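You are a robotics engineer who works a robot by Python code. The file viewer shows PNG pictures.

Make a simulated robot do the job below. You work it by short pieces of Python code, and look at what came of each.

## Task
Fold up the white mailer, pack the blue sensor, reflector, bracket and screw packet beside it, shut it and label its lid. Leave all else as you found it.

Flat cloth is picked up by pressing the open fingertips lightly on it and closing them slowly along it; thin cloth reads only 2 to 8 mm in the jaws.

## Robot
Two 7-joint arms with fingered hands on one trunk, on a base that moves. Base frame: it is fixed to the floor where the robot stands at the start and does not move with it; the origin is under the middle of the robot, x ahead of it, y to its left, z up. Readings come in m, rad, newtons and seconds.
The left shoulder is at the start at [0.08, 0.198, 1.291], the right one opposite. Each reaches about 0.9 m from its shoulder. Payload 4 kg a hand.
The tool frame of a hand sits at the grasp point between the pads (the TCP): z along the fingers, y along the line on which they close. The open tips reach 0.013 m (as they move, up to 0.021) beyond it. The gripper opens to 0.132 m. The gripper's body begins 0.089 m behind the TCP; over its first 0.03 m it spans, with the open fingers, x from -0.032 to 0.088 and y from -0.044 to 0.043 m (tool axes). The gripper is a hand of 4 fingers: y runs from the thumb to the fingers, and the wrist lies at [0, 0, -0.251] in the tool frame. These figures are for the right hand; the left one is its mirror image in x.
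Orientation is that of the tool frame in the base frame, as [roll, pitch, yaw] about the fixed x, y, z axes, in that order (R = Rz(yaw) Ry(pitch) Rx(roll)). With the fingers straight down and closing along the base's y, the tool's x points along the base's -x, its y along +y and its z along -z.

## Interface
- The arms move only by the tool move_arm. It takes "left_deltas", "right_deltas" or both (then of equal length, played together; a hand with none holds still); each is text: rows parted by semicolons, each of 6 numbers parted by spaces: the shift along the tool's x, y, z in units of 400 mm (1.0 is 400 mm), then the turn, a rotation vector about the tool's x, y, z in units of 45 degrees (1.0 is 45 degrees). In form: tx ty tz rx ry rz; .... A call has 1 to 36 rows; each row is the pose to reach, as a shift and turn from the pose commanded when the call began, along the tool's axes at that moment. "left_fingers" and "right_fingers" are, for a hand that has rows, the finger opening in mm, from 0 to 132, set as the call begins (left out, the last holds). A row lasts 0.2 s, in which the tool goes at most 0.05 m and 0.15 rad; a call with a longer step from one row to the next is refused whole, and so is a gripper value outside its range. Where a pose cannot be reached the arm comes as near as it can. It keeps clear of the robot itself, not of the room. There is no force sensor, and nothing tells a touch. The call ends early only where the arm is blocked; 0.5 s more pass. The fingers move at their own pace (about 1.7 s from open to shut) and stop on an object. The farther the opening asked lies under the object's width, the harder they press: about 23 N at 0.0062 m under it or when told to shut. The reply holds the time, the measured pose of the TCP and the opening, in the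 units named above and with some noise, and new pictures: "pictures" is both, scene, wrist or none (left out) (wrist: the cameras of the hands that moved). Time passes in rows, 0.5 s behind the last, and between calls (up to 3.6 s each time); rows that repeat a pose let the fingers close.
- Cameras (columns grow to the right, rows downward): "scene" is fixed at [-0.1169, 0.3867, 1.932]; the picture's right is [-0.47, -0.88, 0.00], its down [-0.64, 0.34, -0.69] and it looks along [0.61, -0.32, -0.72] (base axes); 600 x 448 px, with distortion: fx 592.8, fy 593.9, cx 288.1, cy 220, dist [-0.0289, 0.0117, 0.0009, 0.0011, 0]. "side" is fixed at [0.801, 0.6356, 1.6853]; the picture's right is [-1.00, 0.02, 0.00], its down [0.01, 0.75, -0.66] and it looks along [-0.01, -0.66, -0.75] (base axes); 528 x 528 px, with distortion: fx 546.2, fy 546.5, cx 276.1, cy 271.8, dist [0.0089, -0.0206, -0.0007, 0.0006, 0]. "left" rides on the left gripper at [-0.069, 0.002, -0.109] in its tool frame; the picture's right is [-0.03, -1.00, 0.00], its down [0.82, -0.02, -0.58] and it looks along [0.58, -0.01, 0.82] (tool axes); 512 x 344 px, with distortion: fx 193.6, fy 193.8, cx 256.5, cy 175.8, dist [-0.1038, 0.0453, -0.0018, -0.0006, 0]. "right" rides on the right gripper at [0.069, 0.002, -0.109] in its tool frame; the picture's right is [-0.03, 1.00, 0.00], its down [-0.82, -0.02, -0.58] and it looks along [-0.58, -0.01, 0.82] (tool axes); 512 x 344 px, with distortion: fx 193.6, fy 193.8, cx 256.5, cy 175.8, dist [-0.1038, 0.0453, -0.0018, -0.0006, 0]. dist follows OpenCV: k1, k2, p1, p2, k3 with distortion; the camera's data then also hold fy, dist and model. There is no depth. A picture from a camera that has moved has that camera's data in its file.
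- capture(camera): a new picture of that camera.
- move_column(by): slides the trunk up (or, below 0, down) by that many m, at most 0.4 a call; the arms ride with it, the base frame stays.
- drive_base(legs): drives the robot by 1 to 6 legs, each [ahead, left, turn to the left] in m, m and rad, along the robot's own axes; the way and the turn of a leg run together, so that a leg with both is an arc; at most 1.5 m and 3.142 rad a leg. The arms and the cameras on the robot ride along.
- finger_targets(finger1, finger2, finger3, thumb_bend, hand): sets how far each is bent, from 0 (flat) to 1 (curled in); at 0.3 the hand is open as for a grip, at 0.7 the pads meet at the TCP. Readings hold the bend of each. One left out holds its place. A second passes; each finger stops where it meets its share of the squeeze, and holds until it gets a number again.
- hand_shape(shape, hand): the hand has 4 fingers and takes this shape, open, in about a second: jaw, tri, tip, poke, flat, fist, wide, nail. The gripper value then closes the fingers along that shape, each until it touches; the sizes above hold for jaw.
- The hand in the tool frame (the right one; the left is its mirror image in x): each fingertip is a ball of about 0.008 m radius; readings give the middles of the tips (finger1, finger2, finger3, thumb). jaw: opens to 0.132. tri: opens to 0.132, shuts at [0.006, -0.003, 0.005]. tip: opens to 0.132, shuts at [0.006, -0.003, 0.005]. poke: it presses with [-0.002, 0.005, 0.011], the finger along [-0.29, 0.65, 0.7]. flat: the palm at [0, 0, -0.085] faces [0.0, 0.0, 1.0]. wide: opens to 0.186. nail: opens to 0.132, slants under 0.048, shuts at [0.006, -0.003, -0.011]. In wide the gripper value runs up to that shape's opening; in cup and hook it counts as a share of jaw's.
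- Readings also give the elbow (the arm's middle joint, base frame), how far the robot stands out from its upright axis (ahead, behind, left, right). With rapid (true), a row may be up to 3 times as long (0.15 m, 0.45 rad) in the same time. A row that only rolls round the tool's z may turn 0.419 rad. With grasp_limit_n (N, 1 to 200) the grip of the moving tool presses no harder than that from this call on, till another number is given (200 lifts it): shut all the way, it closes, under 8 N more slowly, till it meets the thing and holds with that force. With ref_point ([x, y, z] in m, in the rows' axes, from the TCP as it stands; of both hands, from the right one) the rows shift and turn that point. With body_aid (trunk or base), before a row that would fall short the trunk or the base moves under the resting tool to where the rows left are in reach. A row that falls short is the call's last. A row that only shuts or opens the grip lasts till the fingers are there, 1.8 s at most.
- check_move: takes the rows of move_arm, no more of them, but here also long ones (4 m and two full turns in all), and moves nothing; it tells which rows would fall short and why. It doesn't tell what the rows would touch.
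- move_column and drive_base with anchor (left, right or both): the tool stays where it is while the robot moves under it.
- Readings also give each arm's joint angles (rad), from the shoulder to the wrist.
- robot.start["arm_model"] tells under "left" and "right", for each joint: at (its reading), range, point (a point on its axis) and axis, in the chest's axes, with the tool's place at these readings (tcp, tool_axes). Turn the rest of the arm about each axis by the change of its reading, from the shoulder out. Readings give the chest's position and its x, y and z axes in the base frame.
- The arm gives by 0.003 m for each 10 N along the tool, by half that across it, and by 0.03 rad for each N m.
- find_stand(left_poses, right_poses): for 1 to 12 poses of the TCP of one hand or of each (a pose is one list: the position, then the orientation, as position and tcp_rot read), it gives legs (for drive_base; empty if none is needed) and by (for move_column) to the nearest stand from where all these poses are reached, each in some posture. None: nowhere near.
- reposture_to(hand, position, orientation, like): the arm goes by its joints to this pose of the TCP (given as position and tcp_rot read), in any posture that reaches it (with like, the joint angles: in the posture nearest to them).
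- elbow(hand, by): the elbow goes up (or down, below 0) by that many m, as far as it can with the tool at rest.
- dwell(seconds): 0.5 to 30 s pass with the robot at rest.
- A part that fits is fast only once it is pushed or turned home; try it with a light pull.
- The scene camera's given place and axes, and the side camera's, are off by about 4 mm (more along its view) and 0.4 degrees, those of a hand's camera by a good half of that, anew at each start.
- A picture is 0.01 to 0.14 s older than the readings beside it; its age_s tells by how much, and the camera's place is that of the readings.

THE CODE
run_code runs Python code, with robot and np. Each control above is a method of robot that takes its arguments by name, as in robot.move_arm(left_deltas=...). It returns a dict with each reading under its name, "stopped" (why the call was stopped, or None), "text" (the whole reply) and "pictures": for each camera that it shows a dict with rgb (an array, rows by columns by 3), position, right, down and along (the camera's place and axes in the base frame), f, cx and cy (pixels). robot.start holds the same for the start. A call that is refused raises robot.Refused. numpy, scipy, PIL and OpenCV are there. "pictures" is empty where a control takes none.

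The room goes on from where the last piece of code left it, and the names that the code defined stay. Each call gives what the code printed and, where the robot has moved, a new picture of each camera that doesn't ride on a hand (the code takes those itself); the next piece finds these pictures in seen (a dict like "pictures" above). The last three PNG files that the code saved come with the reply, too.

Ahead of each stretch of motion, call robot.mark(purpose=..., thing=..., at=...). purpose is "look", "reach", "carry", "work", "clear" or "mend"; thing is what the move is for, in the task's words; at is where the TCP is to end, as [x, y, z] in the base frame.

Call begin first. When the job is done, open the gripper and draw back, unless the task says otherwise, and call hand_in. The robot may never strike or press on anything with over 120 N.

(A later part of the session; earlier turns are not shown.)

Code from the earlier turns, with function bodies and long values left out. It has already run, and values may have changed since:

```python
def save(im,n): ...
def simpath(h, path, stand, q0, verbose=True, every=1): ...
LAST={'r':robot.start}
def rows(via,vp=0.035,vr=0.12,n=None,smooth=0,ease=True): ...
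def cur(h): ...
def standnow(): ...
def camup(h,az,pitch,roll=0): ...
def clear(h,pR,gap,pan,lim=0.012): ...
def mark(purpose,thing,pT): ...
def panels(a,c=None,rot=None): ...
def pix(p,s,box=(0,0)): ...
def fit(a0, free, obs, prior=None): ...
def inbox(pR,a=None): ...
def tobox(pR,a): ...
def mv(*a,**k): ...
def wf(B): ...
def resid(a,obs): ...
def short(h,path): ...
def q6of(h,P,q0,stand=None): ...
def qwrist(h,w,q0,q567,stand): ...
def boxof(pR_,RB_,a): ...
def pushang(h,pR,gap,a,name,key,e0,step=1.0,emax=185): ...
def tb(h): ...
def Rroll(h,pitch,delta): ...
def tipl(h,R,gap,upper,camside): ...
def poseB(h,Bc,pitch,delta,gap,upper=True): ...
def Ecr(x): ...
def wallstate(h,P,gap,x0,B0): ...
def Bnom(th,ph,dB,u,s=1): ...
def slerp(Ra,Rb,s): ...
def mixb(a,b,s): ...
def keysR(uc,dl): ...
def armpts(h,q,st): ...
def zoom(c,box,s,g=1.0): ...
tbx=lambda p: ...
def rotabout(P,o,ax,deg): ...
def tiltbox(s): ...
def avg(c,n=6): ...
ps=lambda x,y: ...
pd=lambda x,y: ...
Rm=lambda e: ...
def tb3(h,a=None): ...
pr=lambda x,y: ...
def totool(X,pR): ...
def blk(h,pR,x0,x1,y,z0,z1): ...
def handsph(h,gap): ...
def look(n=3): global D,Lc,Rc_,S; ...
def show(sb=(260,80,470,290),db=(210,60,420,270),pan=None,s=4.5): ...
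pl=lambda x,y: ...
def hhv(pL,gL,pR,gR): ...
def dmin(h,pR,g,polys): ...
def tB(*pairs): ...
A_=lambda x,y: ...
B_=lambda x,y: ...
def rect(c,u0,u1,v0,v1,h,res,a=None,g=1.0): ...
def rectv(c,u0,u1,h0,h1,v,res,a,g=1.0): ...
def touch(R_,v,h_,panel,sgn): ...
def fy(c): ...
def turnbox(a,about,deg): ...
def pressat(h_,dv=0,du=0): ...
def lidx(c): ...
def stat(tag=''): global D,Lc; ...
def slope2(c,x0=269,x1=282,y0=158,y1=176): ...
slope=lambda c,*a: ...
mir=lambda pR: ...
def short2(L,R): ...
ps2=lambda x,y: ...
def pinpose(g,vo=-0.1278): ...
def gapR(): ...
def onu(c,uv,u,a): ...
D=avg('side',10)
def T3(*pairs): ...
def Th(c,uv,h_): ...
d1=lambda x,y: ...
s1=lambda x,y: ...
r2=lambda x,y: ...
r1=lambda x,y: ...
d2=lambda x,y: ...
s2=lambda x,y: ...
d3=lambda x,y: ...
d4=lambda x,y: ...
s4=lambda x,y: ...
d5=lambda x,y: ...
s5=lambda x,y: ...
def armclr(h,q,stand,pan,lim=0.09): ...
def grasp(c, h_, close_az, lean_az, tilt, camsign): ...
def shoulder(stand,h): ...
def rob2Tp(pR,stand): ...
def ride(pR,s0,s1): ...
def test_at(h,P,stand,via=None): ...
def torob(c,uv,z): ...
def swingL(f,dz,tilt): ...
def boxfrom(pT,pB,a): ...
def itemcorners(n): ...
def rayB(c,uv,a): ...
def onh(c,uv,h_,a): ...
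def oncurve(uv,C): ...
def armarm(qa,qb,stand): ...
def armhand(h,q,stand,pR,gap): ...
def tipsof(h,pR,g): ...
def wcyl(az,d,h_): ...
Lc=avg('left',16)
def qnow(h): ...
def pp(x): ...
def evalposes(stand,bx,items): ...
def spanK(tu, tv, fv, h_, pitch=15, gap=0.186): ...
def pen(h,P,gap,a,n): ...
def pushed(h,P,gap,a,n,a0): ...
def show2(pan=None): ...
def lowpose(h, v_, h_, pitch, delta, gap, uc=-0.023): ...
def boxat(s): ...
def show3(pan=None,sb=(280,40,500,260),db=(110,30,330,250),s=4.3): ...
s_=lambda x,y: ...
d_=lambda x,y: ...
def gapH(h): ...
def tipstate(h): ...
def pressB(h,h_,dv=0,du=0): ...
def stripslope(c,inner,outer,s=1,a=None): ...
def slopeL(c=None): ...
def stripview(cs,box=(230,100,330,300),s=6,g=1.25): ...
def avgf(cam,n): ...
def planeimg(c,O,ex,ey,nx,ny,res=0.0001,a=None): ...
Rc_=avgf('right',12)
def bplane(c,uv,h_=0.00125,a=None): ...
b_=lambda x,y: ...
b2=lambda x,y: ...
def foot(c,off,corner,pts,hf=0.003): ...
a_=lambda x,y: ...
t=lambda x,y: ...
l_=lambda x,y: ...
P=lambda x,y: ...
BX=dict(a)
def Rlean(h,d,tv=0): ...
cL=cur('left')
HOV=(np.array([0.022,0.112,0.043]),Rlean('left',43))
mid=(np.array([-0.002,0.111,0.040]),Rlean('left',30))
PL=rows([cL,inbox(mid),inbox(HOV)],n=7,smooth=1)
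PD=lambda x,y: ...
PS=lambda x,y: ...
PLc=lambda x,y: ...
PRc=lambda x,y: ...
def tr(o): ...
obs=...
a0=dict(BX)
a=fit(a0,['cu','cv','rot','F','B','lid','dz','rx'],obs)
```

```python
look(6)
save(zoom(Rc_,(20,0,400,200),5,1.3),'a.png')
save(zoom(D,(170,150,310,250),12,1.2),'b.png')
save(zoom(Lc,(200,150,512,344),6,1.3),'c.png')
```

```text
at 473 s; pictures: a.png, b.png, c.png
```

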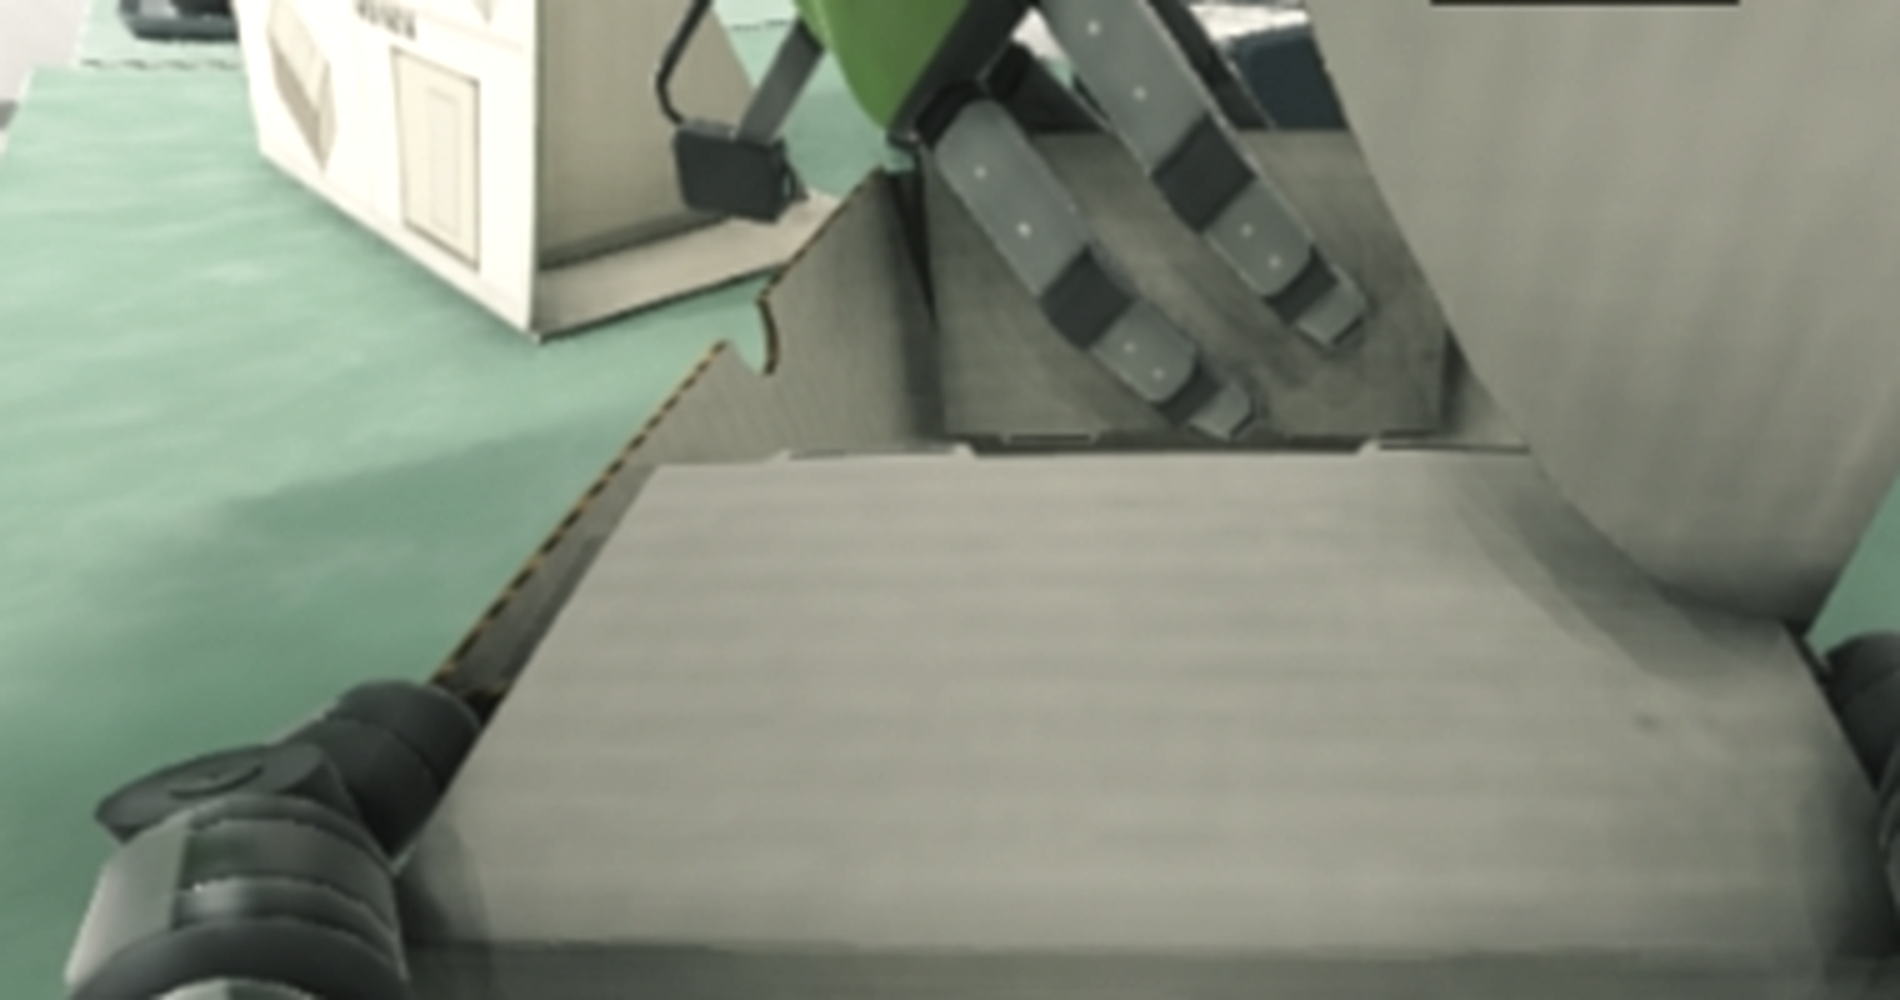

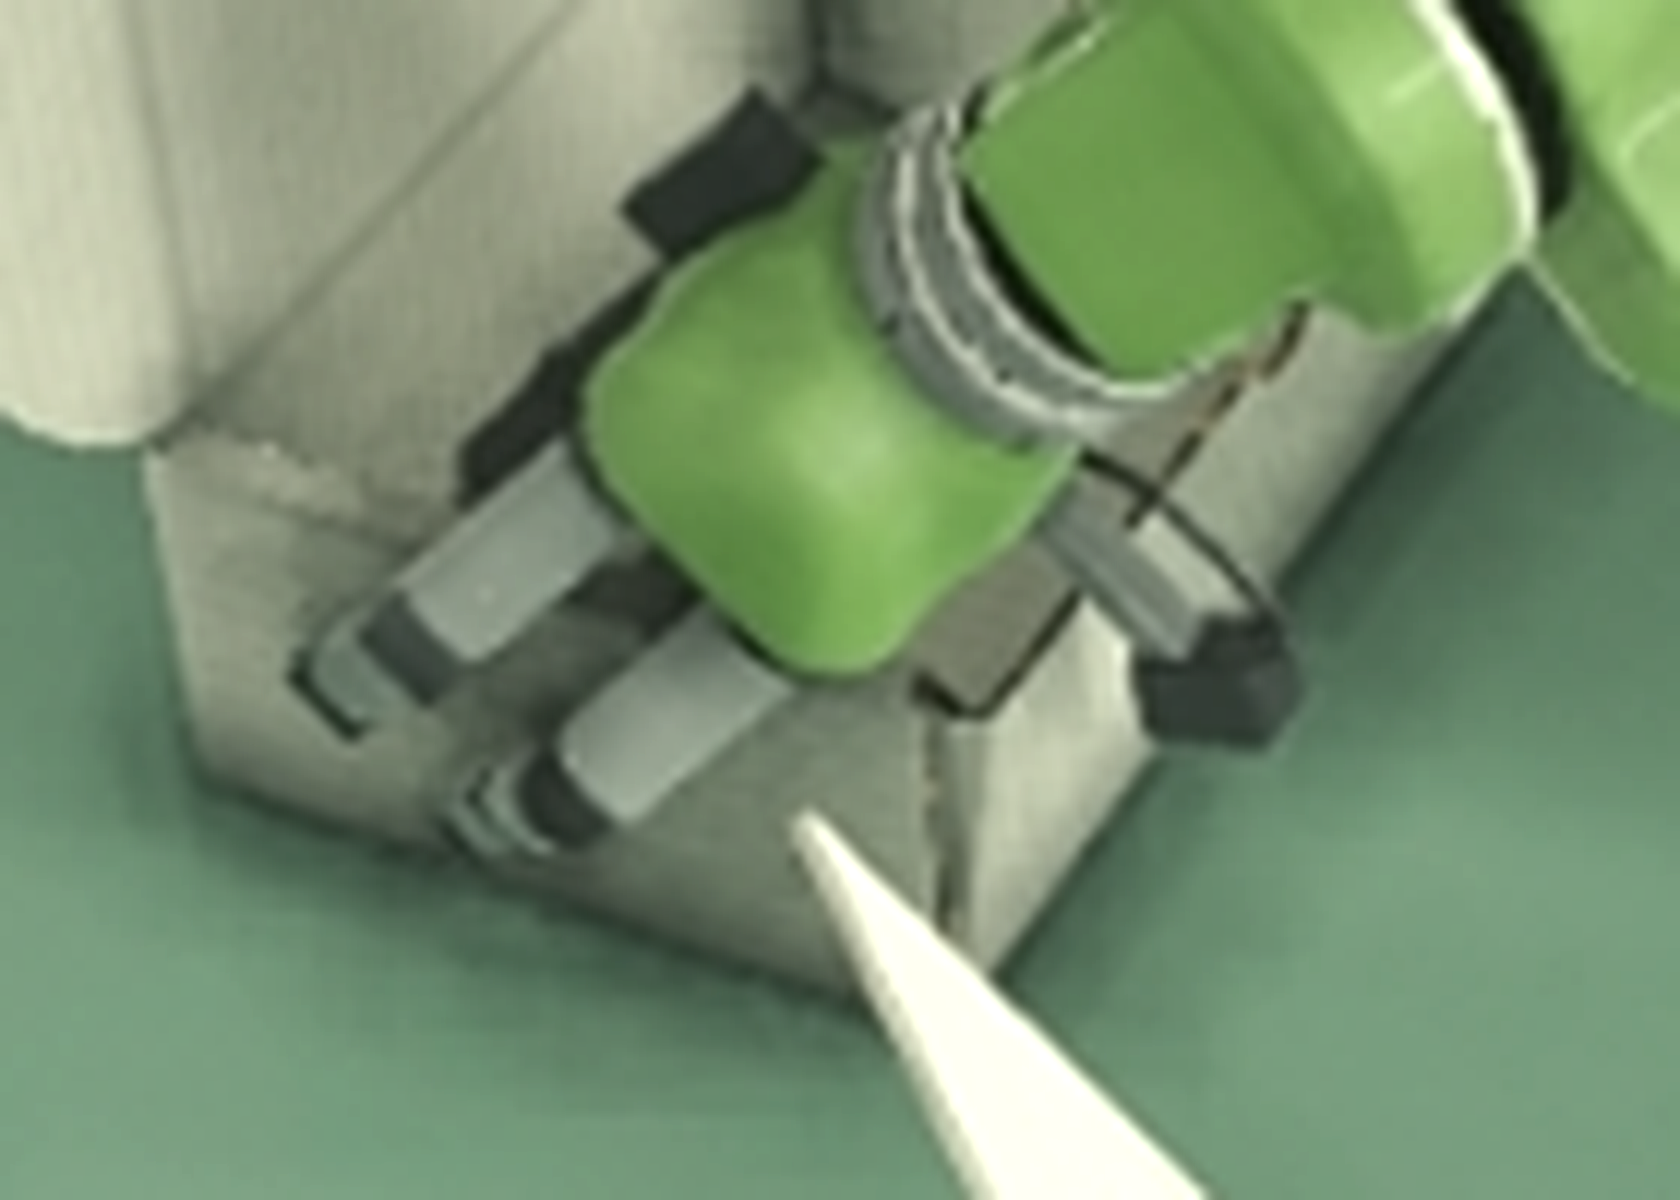

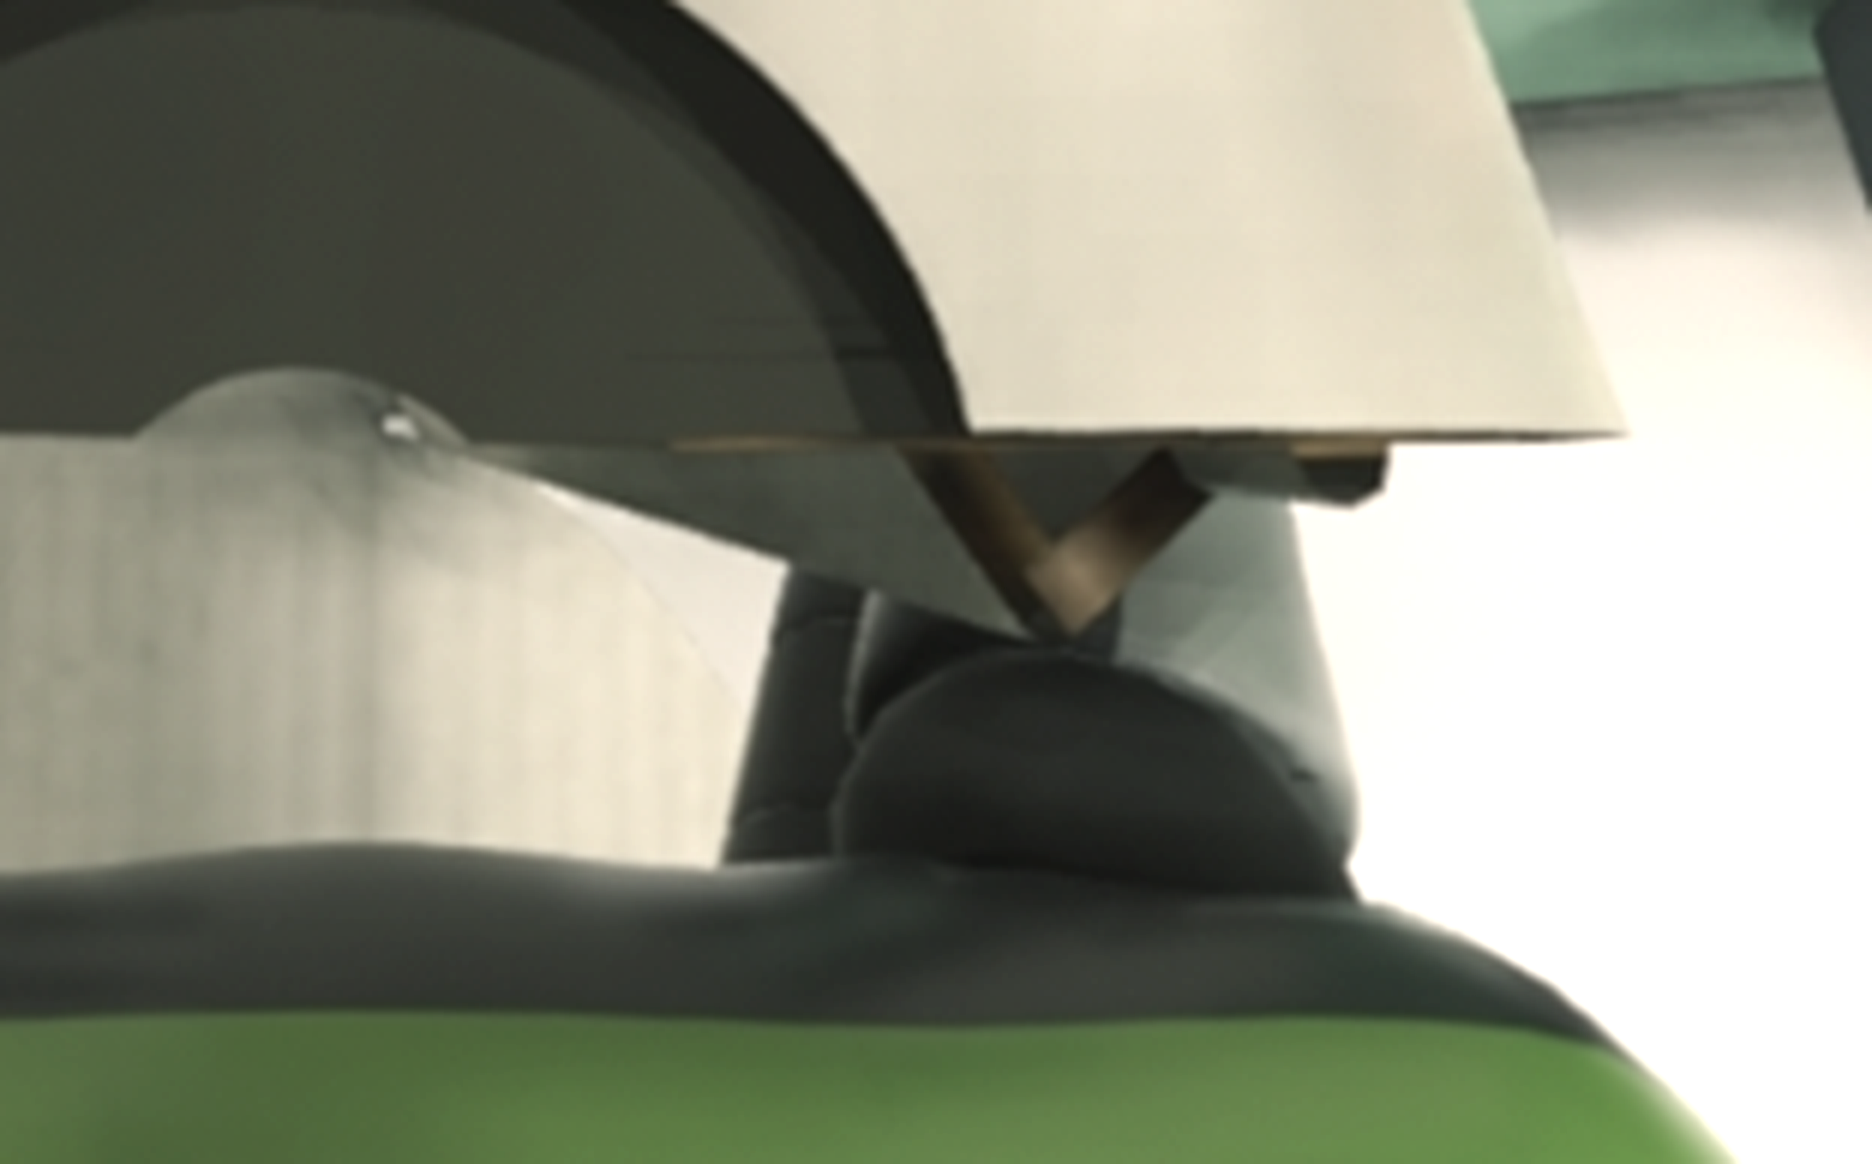

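```python
BX=dict(a); BX.update(dz=0,rx=0,oR=62,iR=114)
cR=cur('right'); print(tobox(cR,BX)[0])
sp3=inbox((np.array([-0.001,-0.102,0.054]),camup('right',90,29,0)))
PR=[cR]+rows([cR,sp3],n=4)
print(short('right',PR))
res=simpath('right',PR,standnow(),qnow('right'),False)
print(res[1] if len(res)>1 else res)
pan=panels(BX)
print(clear('right',sp3,0.186,pan,0.012))
print(np.round(sp3[0]+sp3[1]@np.array([0,0,-0.251]),3))
```

```text
[ 0.0035 -0.1174  0.054 ]
every row is in reach
3.3613795886686696e-06
['F/dist -1', 'B/fing 3', 'lid/fing 7', 'eFR/dist 0', 'eBR/fing 5', 'dR/fing 7', 'oR/fing -9', 'iR/fing 2']
[-0.01  -0.303  0.176]
at 473 s; pictures: scene, side
```

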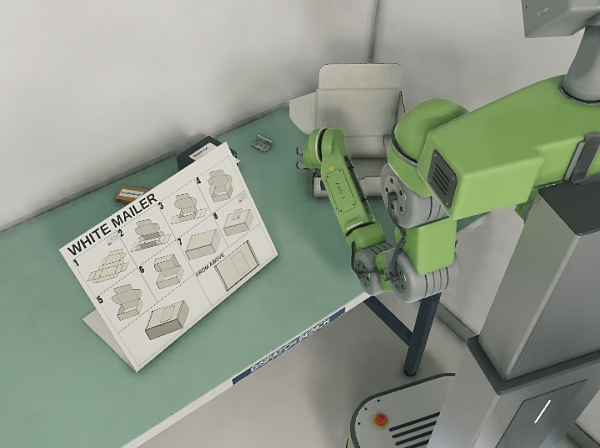

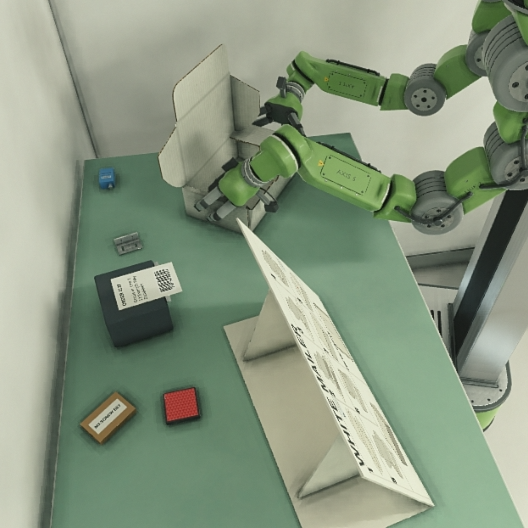

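```python
mark('mend','white mailer: stand the front wall upright',sp3[0])
mv(R=PR,rf=186)
print(tb3('right'))
look(3); show3()
```

```text
TEXT ["right joints allow a turn about the tool's z of: [2.269, -4.014]"]
rows 5 clock 475.6
right T [ 0.1208 -0.1287  0.0546] err mm [-2.2  0.1  0.6] deg [0. 0. 0.] open 0.1847 q [0.066, -0.265, 0.848, 1.255, 1.593, -1.82, 0.915]
[[ 0.0981 -0.1046  0.0762]
 [ 0.0998 -0.1231  0.0449]
 [-0.1057 -0.1237  0.045 ]
 [-0.1041 -0.1059  0.0781]]
at 476 s; pictures: scene, side, a.png, b.png
```

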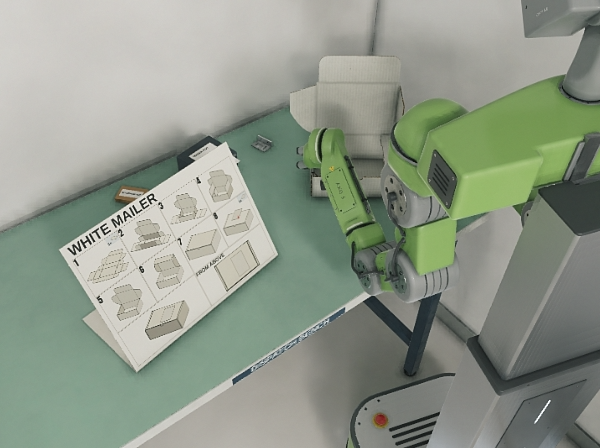

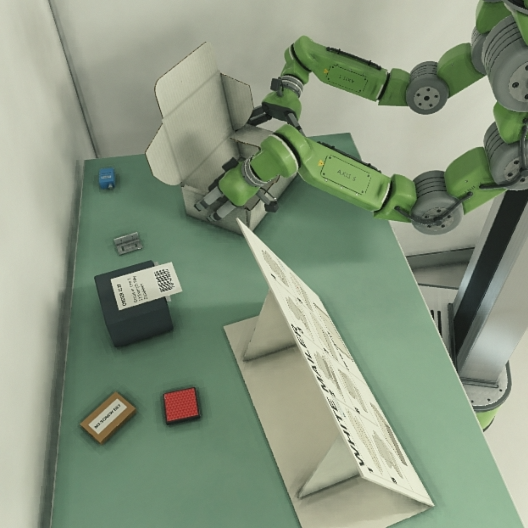

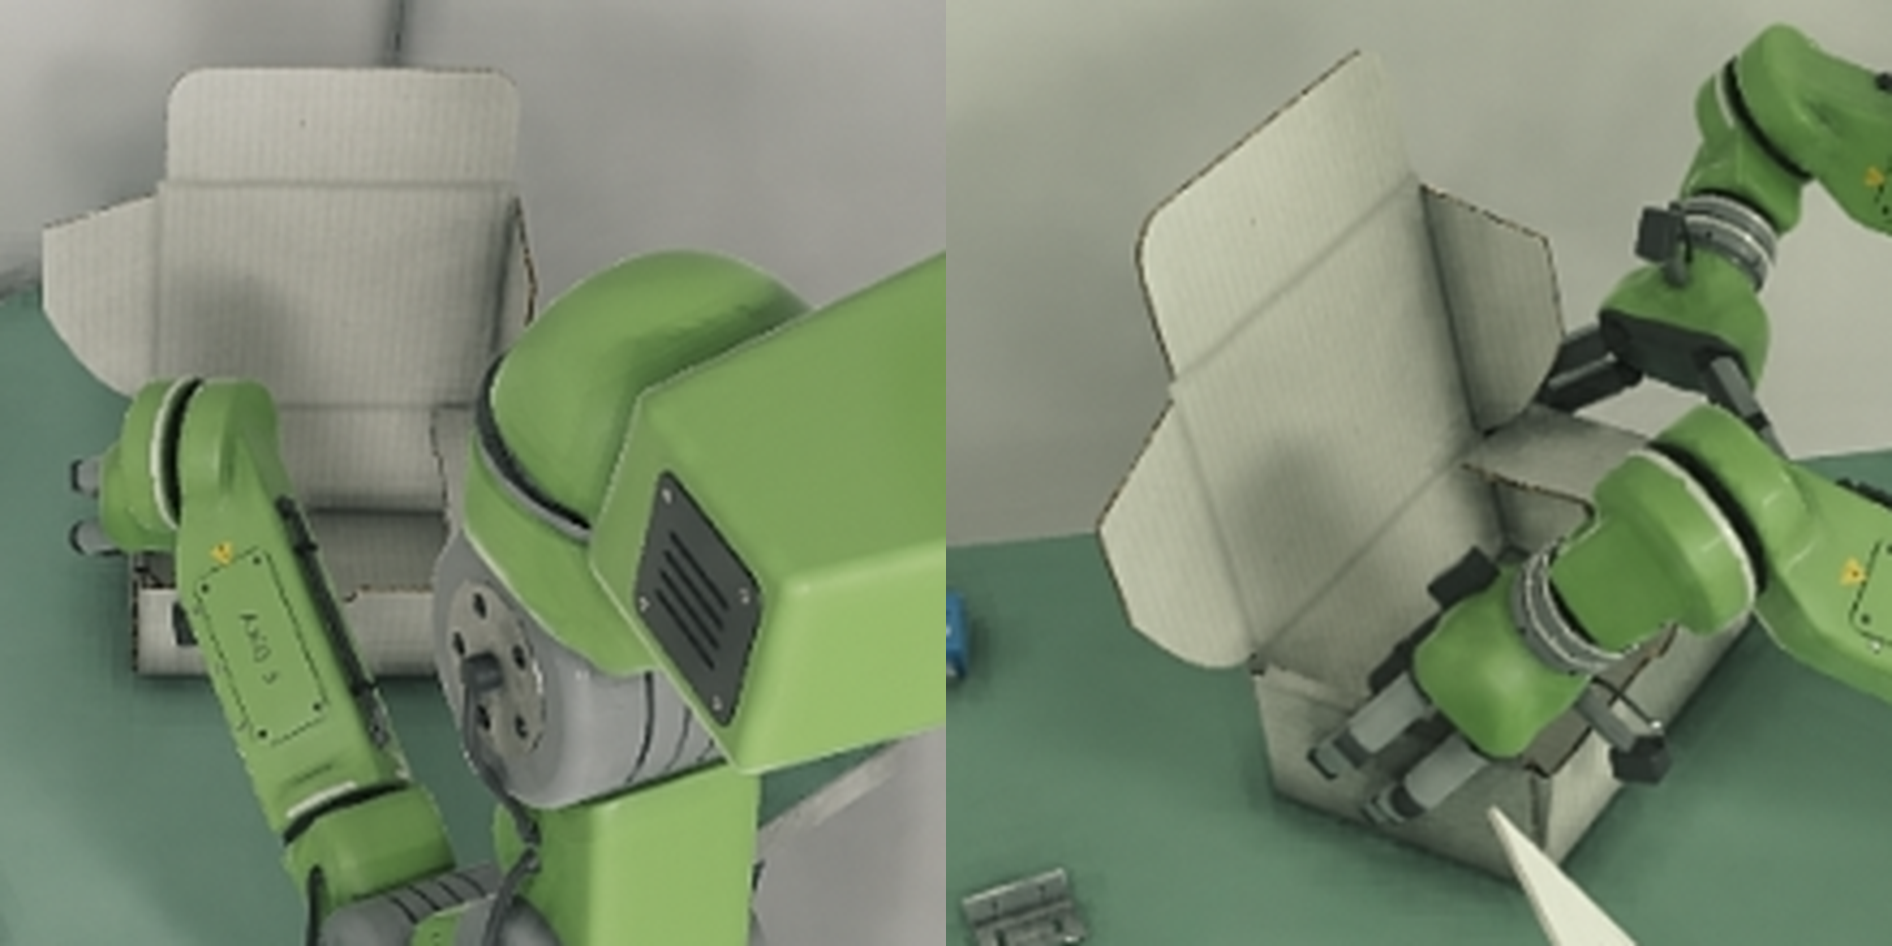

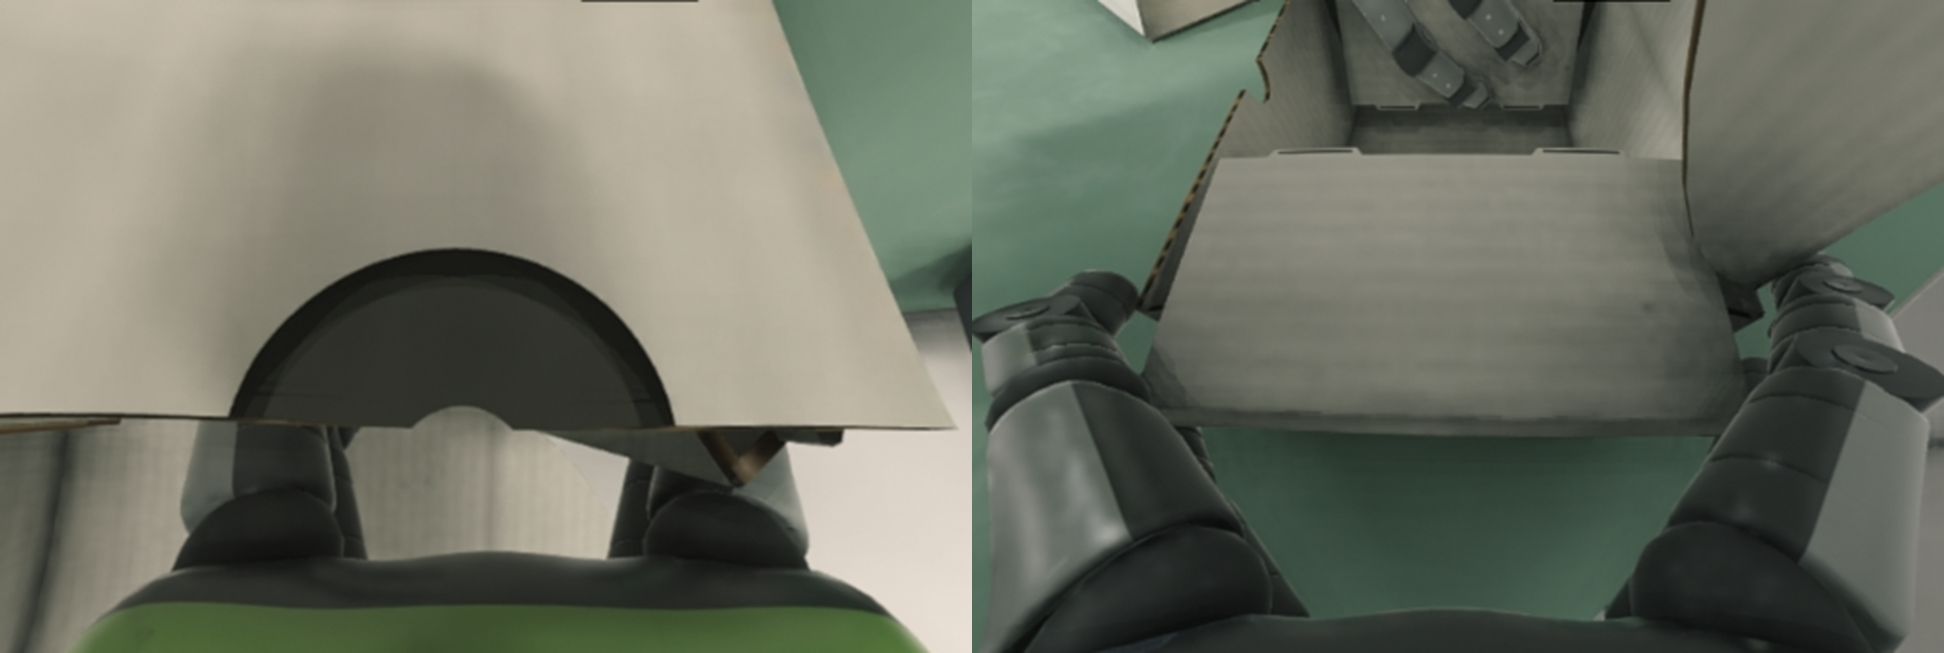

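```python
save(zoom(Rc_,(30,0,490,250),4.1,1.3),'a.png')
obs=[(D,PD(1548,880),'base',(-0.0775,0.1175,0)),(D,PD(1272,793),'base',(0.0775,0.1175,0)),(D,PD(1550,775),'F',(-0.156,0.1155,0)),
(D,PD(1172,385),'lid',(0.304,0.108,0)),(D,PD(1418,178),'lid',(0.304,-0.108,0)),(D,PD(1482,432),'B',(0.156,-0.108,0)),
(Rc_,PRc(1141,309),'F',(-0.156,-0.1155,0)),(Rc_,PRc(1200,185),'F',(-0.156,0.1,0),(-0.156,-0.1,0)),(Rc_,PRc(1762,313),'B',(0.156,-0.1155,0)),(Rc_,PRc(1278,12),'F',(-0.156,0.1,0),(-0.156,-0.1,0))]
a=fit(BX,['cu','cv','rot','F','B','lid','dz'],obs)
print(tobox(cur('left'),a)[0]); print(tb3('left',a)); print(tb3('right',a))
```

```text
{'cu': (0.1824, 0.0014), 'cv': (-0.0457, 0.0013), 'rot': (-39.2613, 0.3824), 'F': (81.8559, 1.7207), 'B': (81.0823, 2.0305), 'lid': (0.7872, 2.6415), 'dz': (0.0015, 0.0009)} rms 0.94 max 2.02
[0.0208 0.1027 0.043 ]
[[0.0126 0.0711 0.0268]
 [0.0394 0.0724 0.0506]
 [0.0363 0.1301 0.0505]
 [0.0101 0.1292 0.0244]]
[[ 0.1057 -0.1013  0.0747]
 [ 0.108  -0.1197  0.0434]
 [-0.0974 -0.127   0.0435]
 [-0.0963 -0.1091  0.0766]]
at 476 s; pictures: a.png
```

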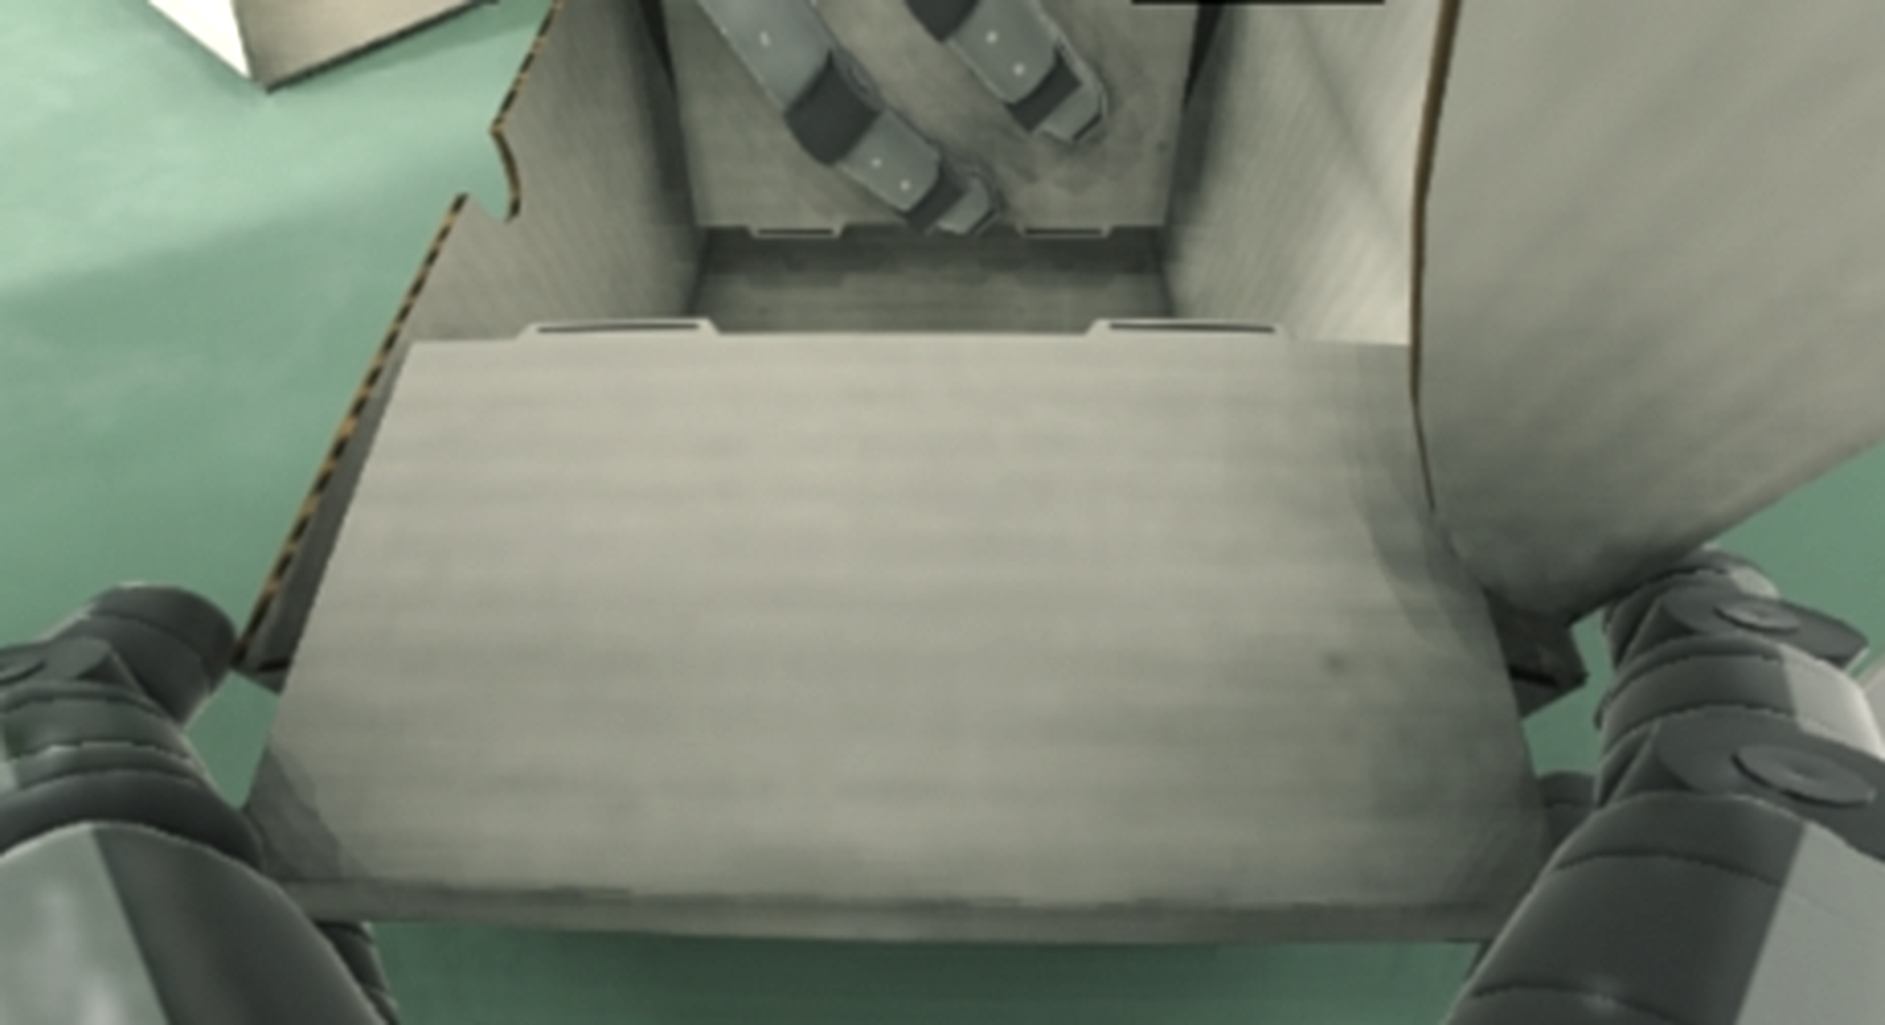

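```python
BX=dict(a); BX.update(dz=0,rx=0,oR=70,iR=108)
cR=cur('right'); print(tobox(cR,BX)[0])
sp4=inbox((np.array([0.001,-0.095,0.053]),camup('right',90,33,0)))
PR=rows([cR,sp4],n=3)
mv(R=PR,rf=186)
print(tb3('right'))
mv(R=[sp4],rf=0)
print(tb3('right')); print(tb3('left'))
look(3); show3()
```

```text
[ 0.0066 -0.1019  0.054 ]
TEXT ["right joints allow a turn about the tool's z of: [2.269, -4.014]"]
rows 3 clock 476.8
right T [ 0.1219 -0.1188  0.0548] err mm [-1.1  1.1  1.8] deg [ 0.3 -0.2  0.2] open 0.1851 q [0.021, -0.297, 0.878, 1.293, 1.501, -1.799, 0.983]
[[ 0.1031 -0.096   0.0771]
 [ 0.1021 -0.115   0.0464]
 [-0.103  -0.1157  0.046 ]
 [-0.1018 -0.0963  0.0785]]
TEXT ["right joints allow a turn about the tool's z of: [2.269, -4.014]"]
rows 1 clock 477.9
right T [ 0.1212 -0.1189  0.055 ] err mm [-1.8  1.   2. ] deg [ 0.5 -0.1  0.1] open 0.1783 q [0.023, -0.297, 0.88, 1.292, 1.503, -1.803, 0.986]
[[ 0.0981 -0.0934  0.0754]
 [ 0.0924 -0.1105  0.0428]
 [-0.0968 -0.1116  0.0442]
 [-0.0933 -0.0935  0.0755]]
[[0.0125 0.0715 0.0269]
 [0.039  0.0727 0.052 ]
 [0.0359 0.1304 0.0519]
 [0.0101 0.1295 0.0262]]
at 478 s; pictures: scene, side, a.png, b.png
```

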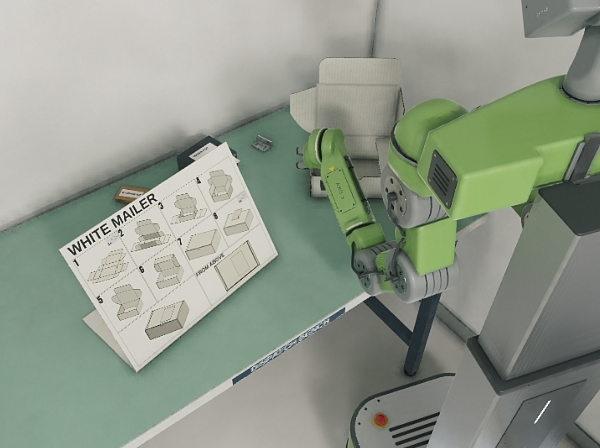

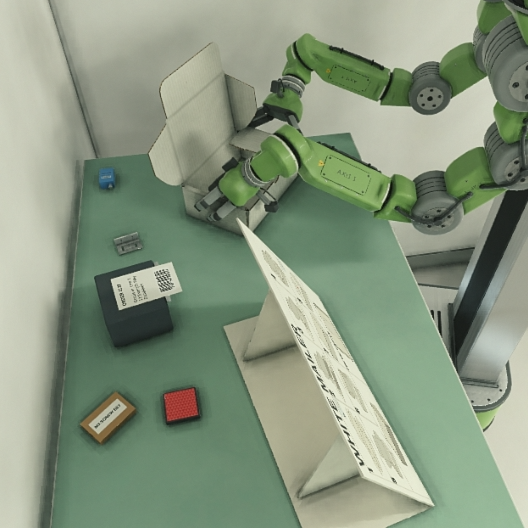

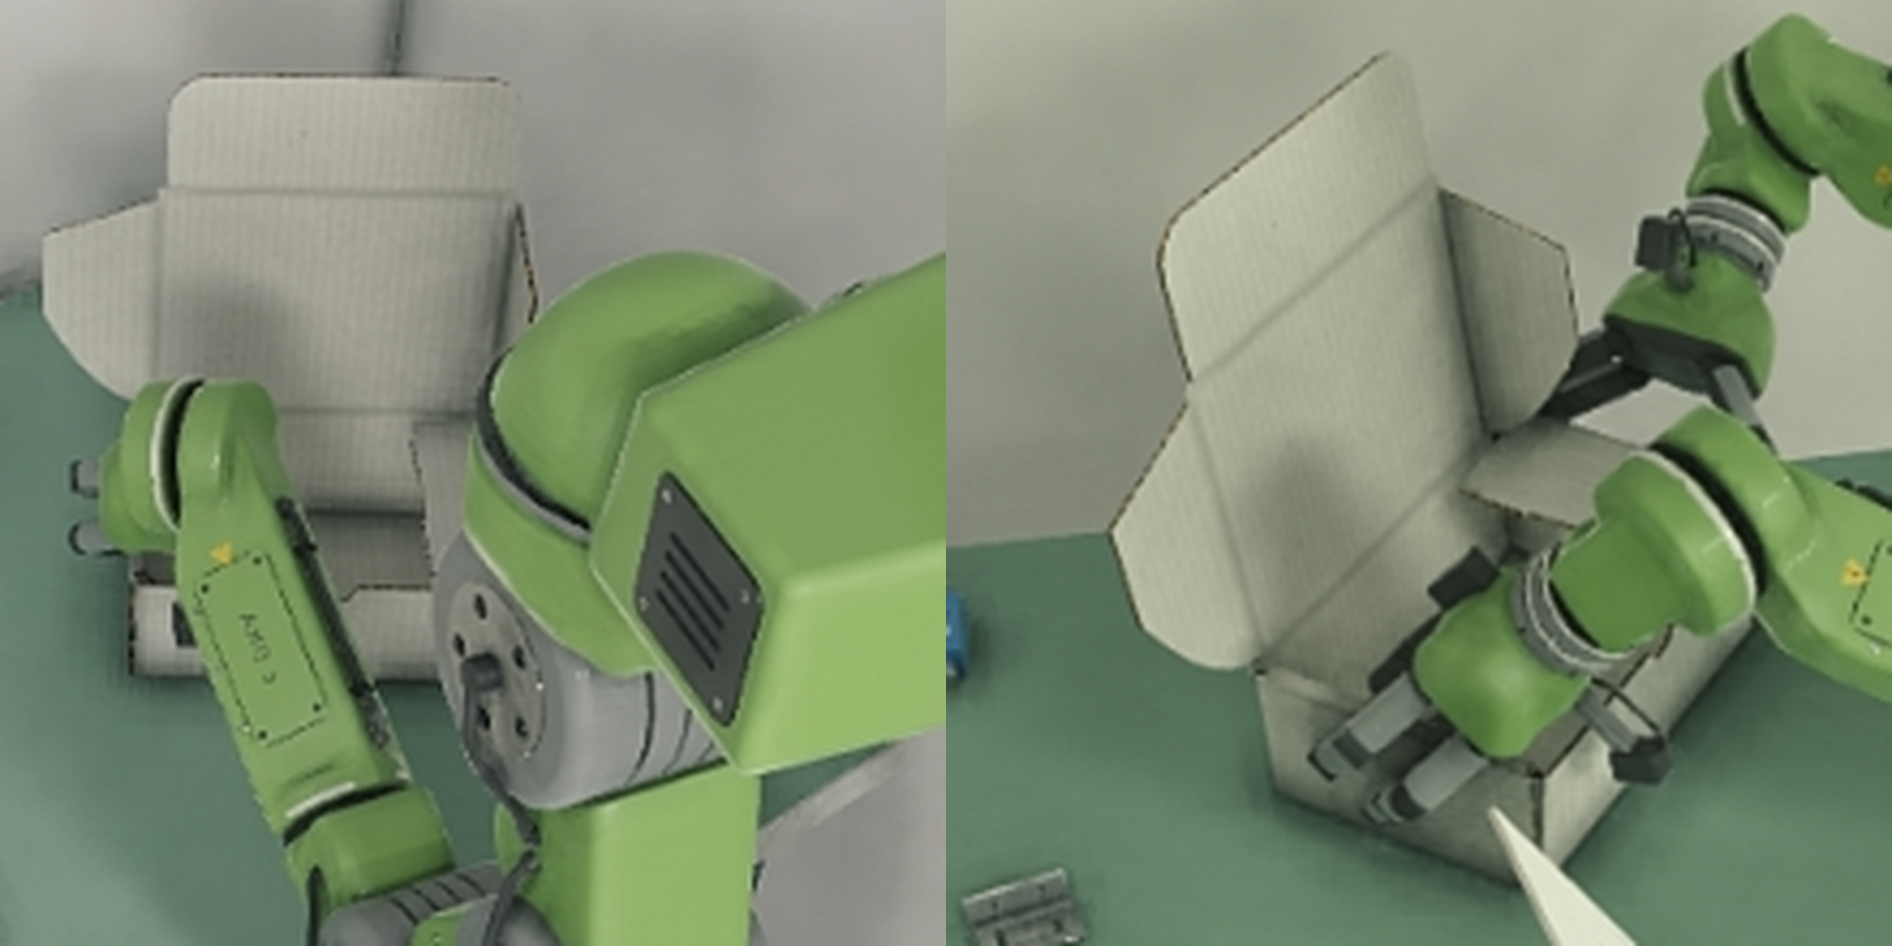

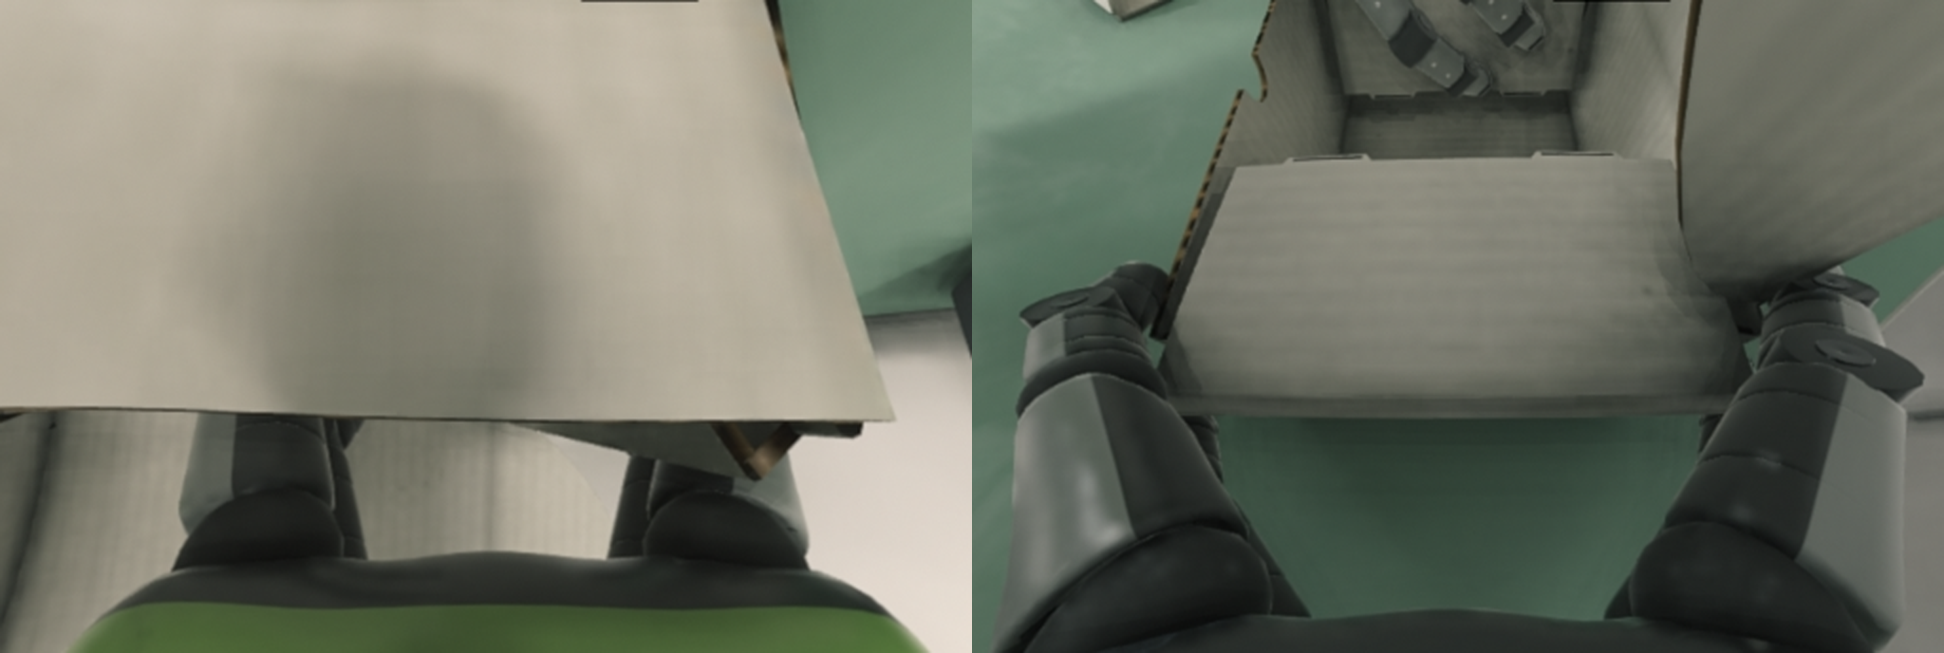

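```python
LAST['r']=robot.dwell(seconds=2.0)
print(LAST['r']['right_opening'], LAST['r']['right_bend'])
print(tb3('right')); print(tb3('left'))
look(3); show3()
```

```text
0.1783 [0.05, 0.11, 0.1, 0.0]
[[ 0.0978 -0.0934  0.0758]
 [ 0.0926 -0.1104  0.0426]
 [-0.0956 -0.1104  0.0433]
 [-0.0925 -0.0927  0.0748]]
[[0.0135 0.0727 0.0276]
 [0.0393 0.0726 0.0518]
 [0.0362 0.1303 0.0517]
 [0.0091 0.1296 0.0261]]
at 480 s; pictures: scene, side, a.png, b.png
```

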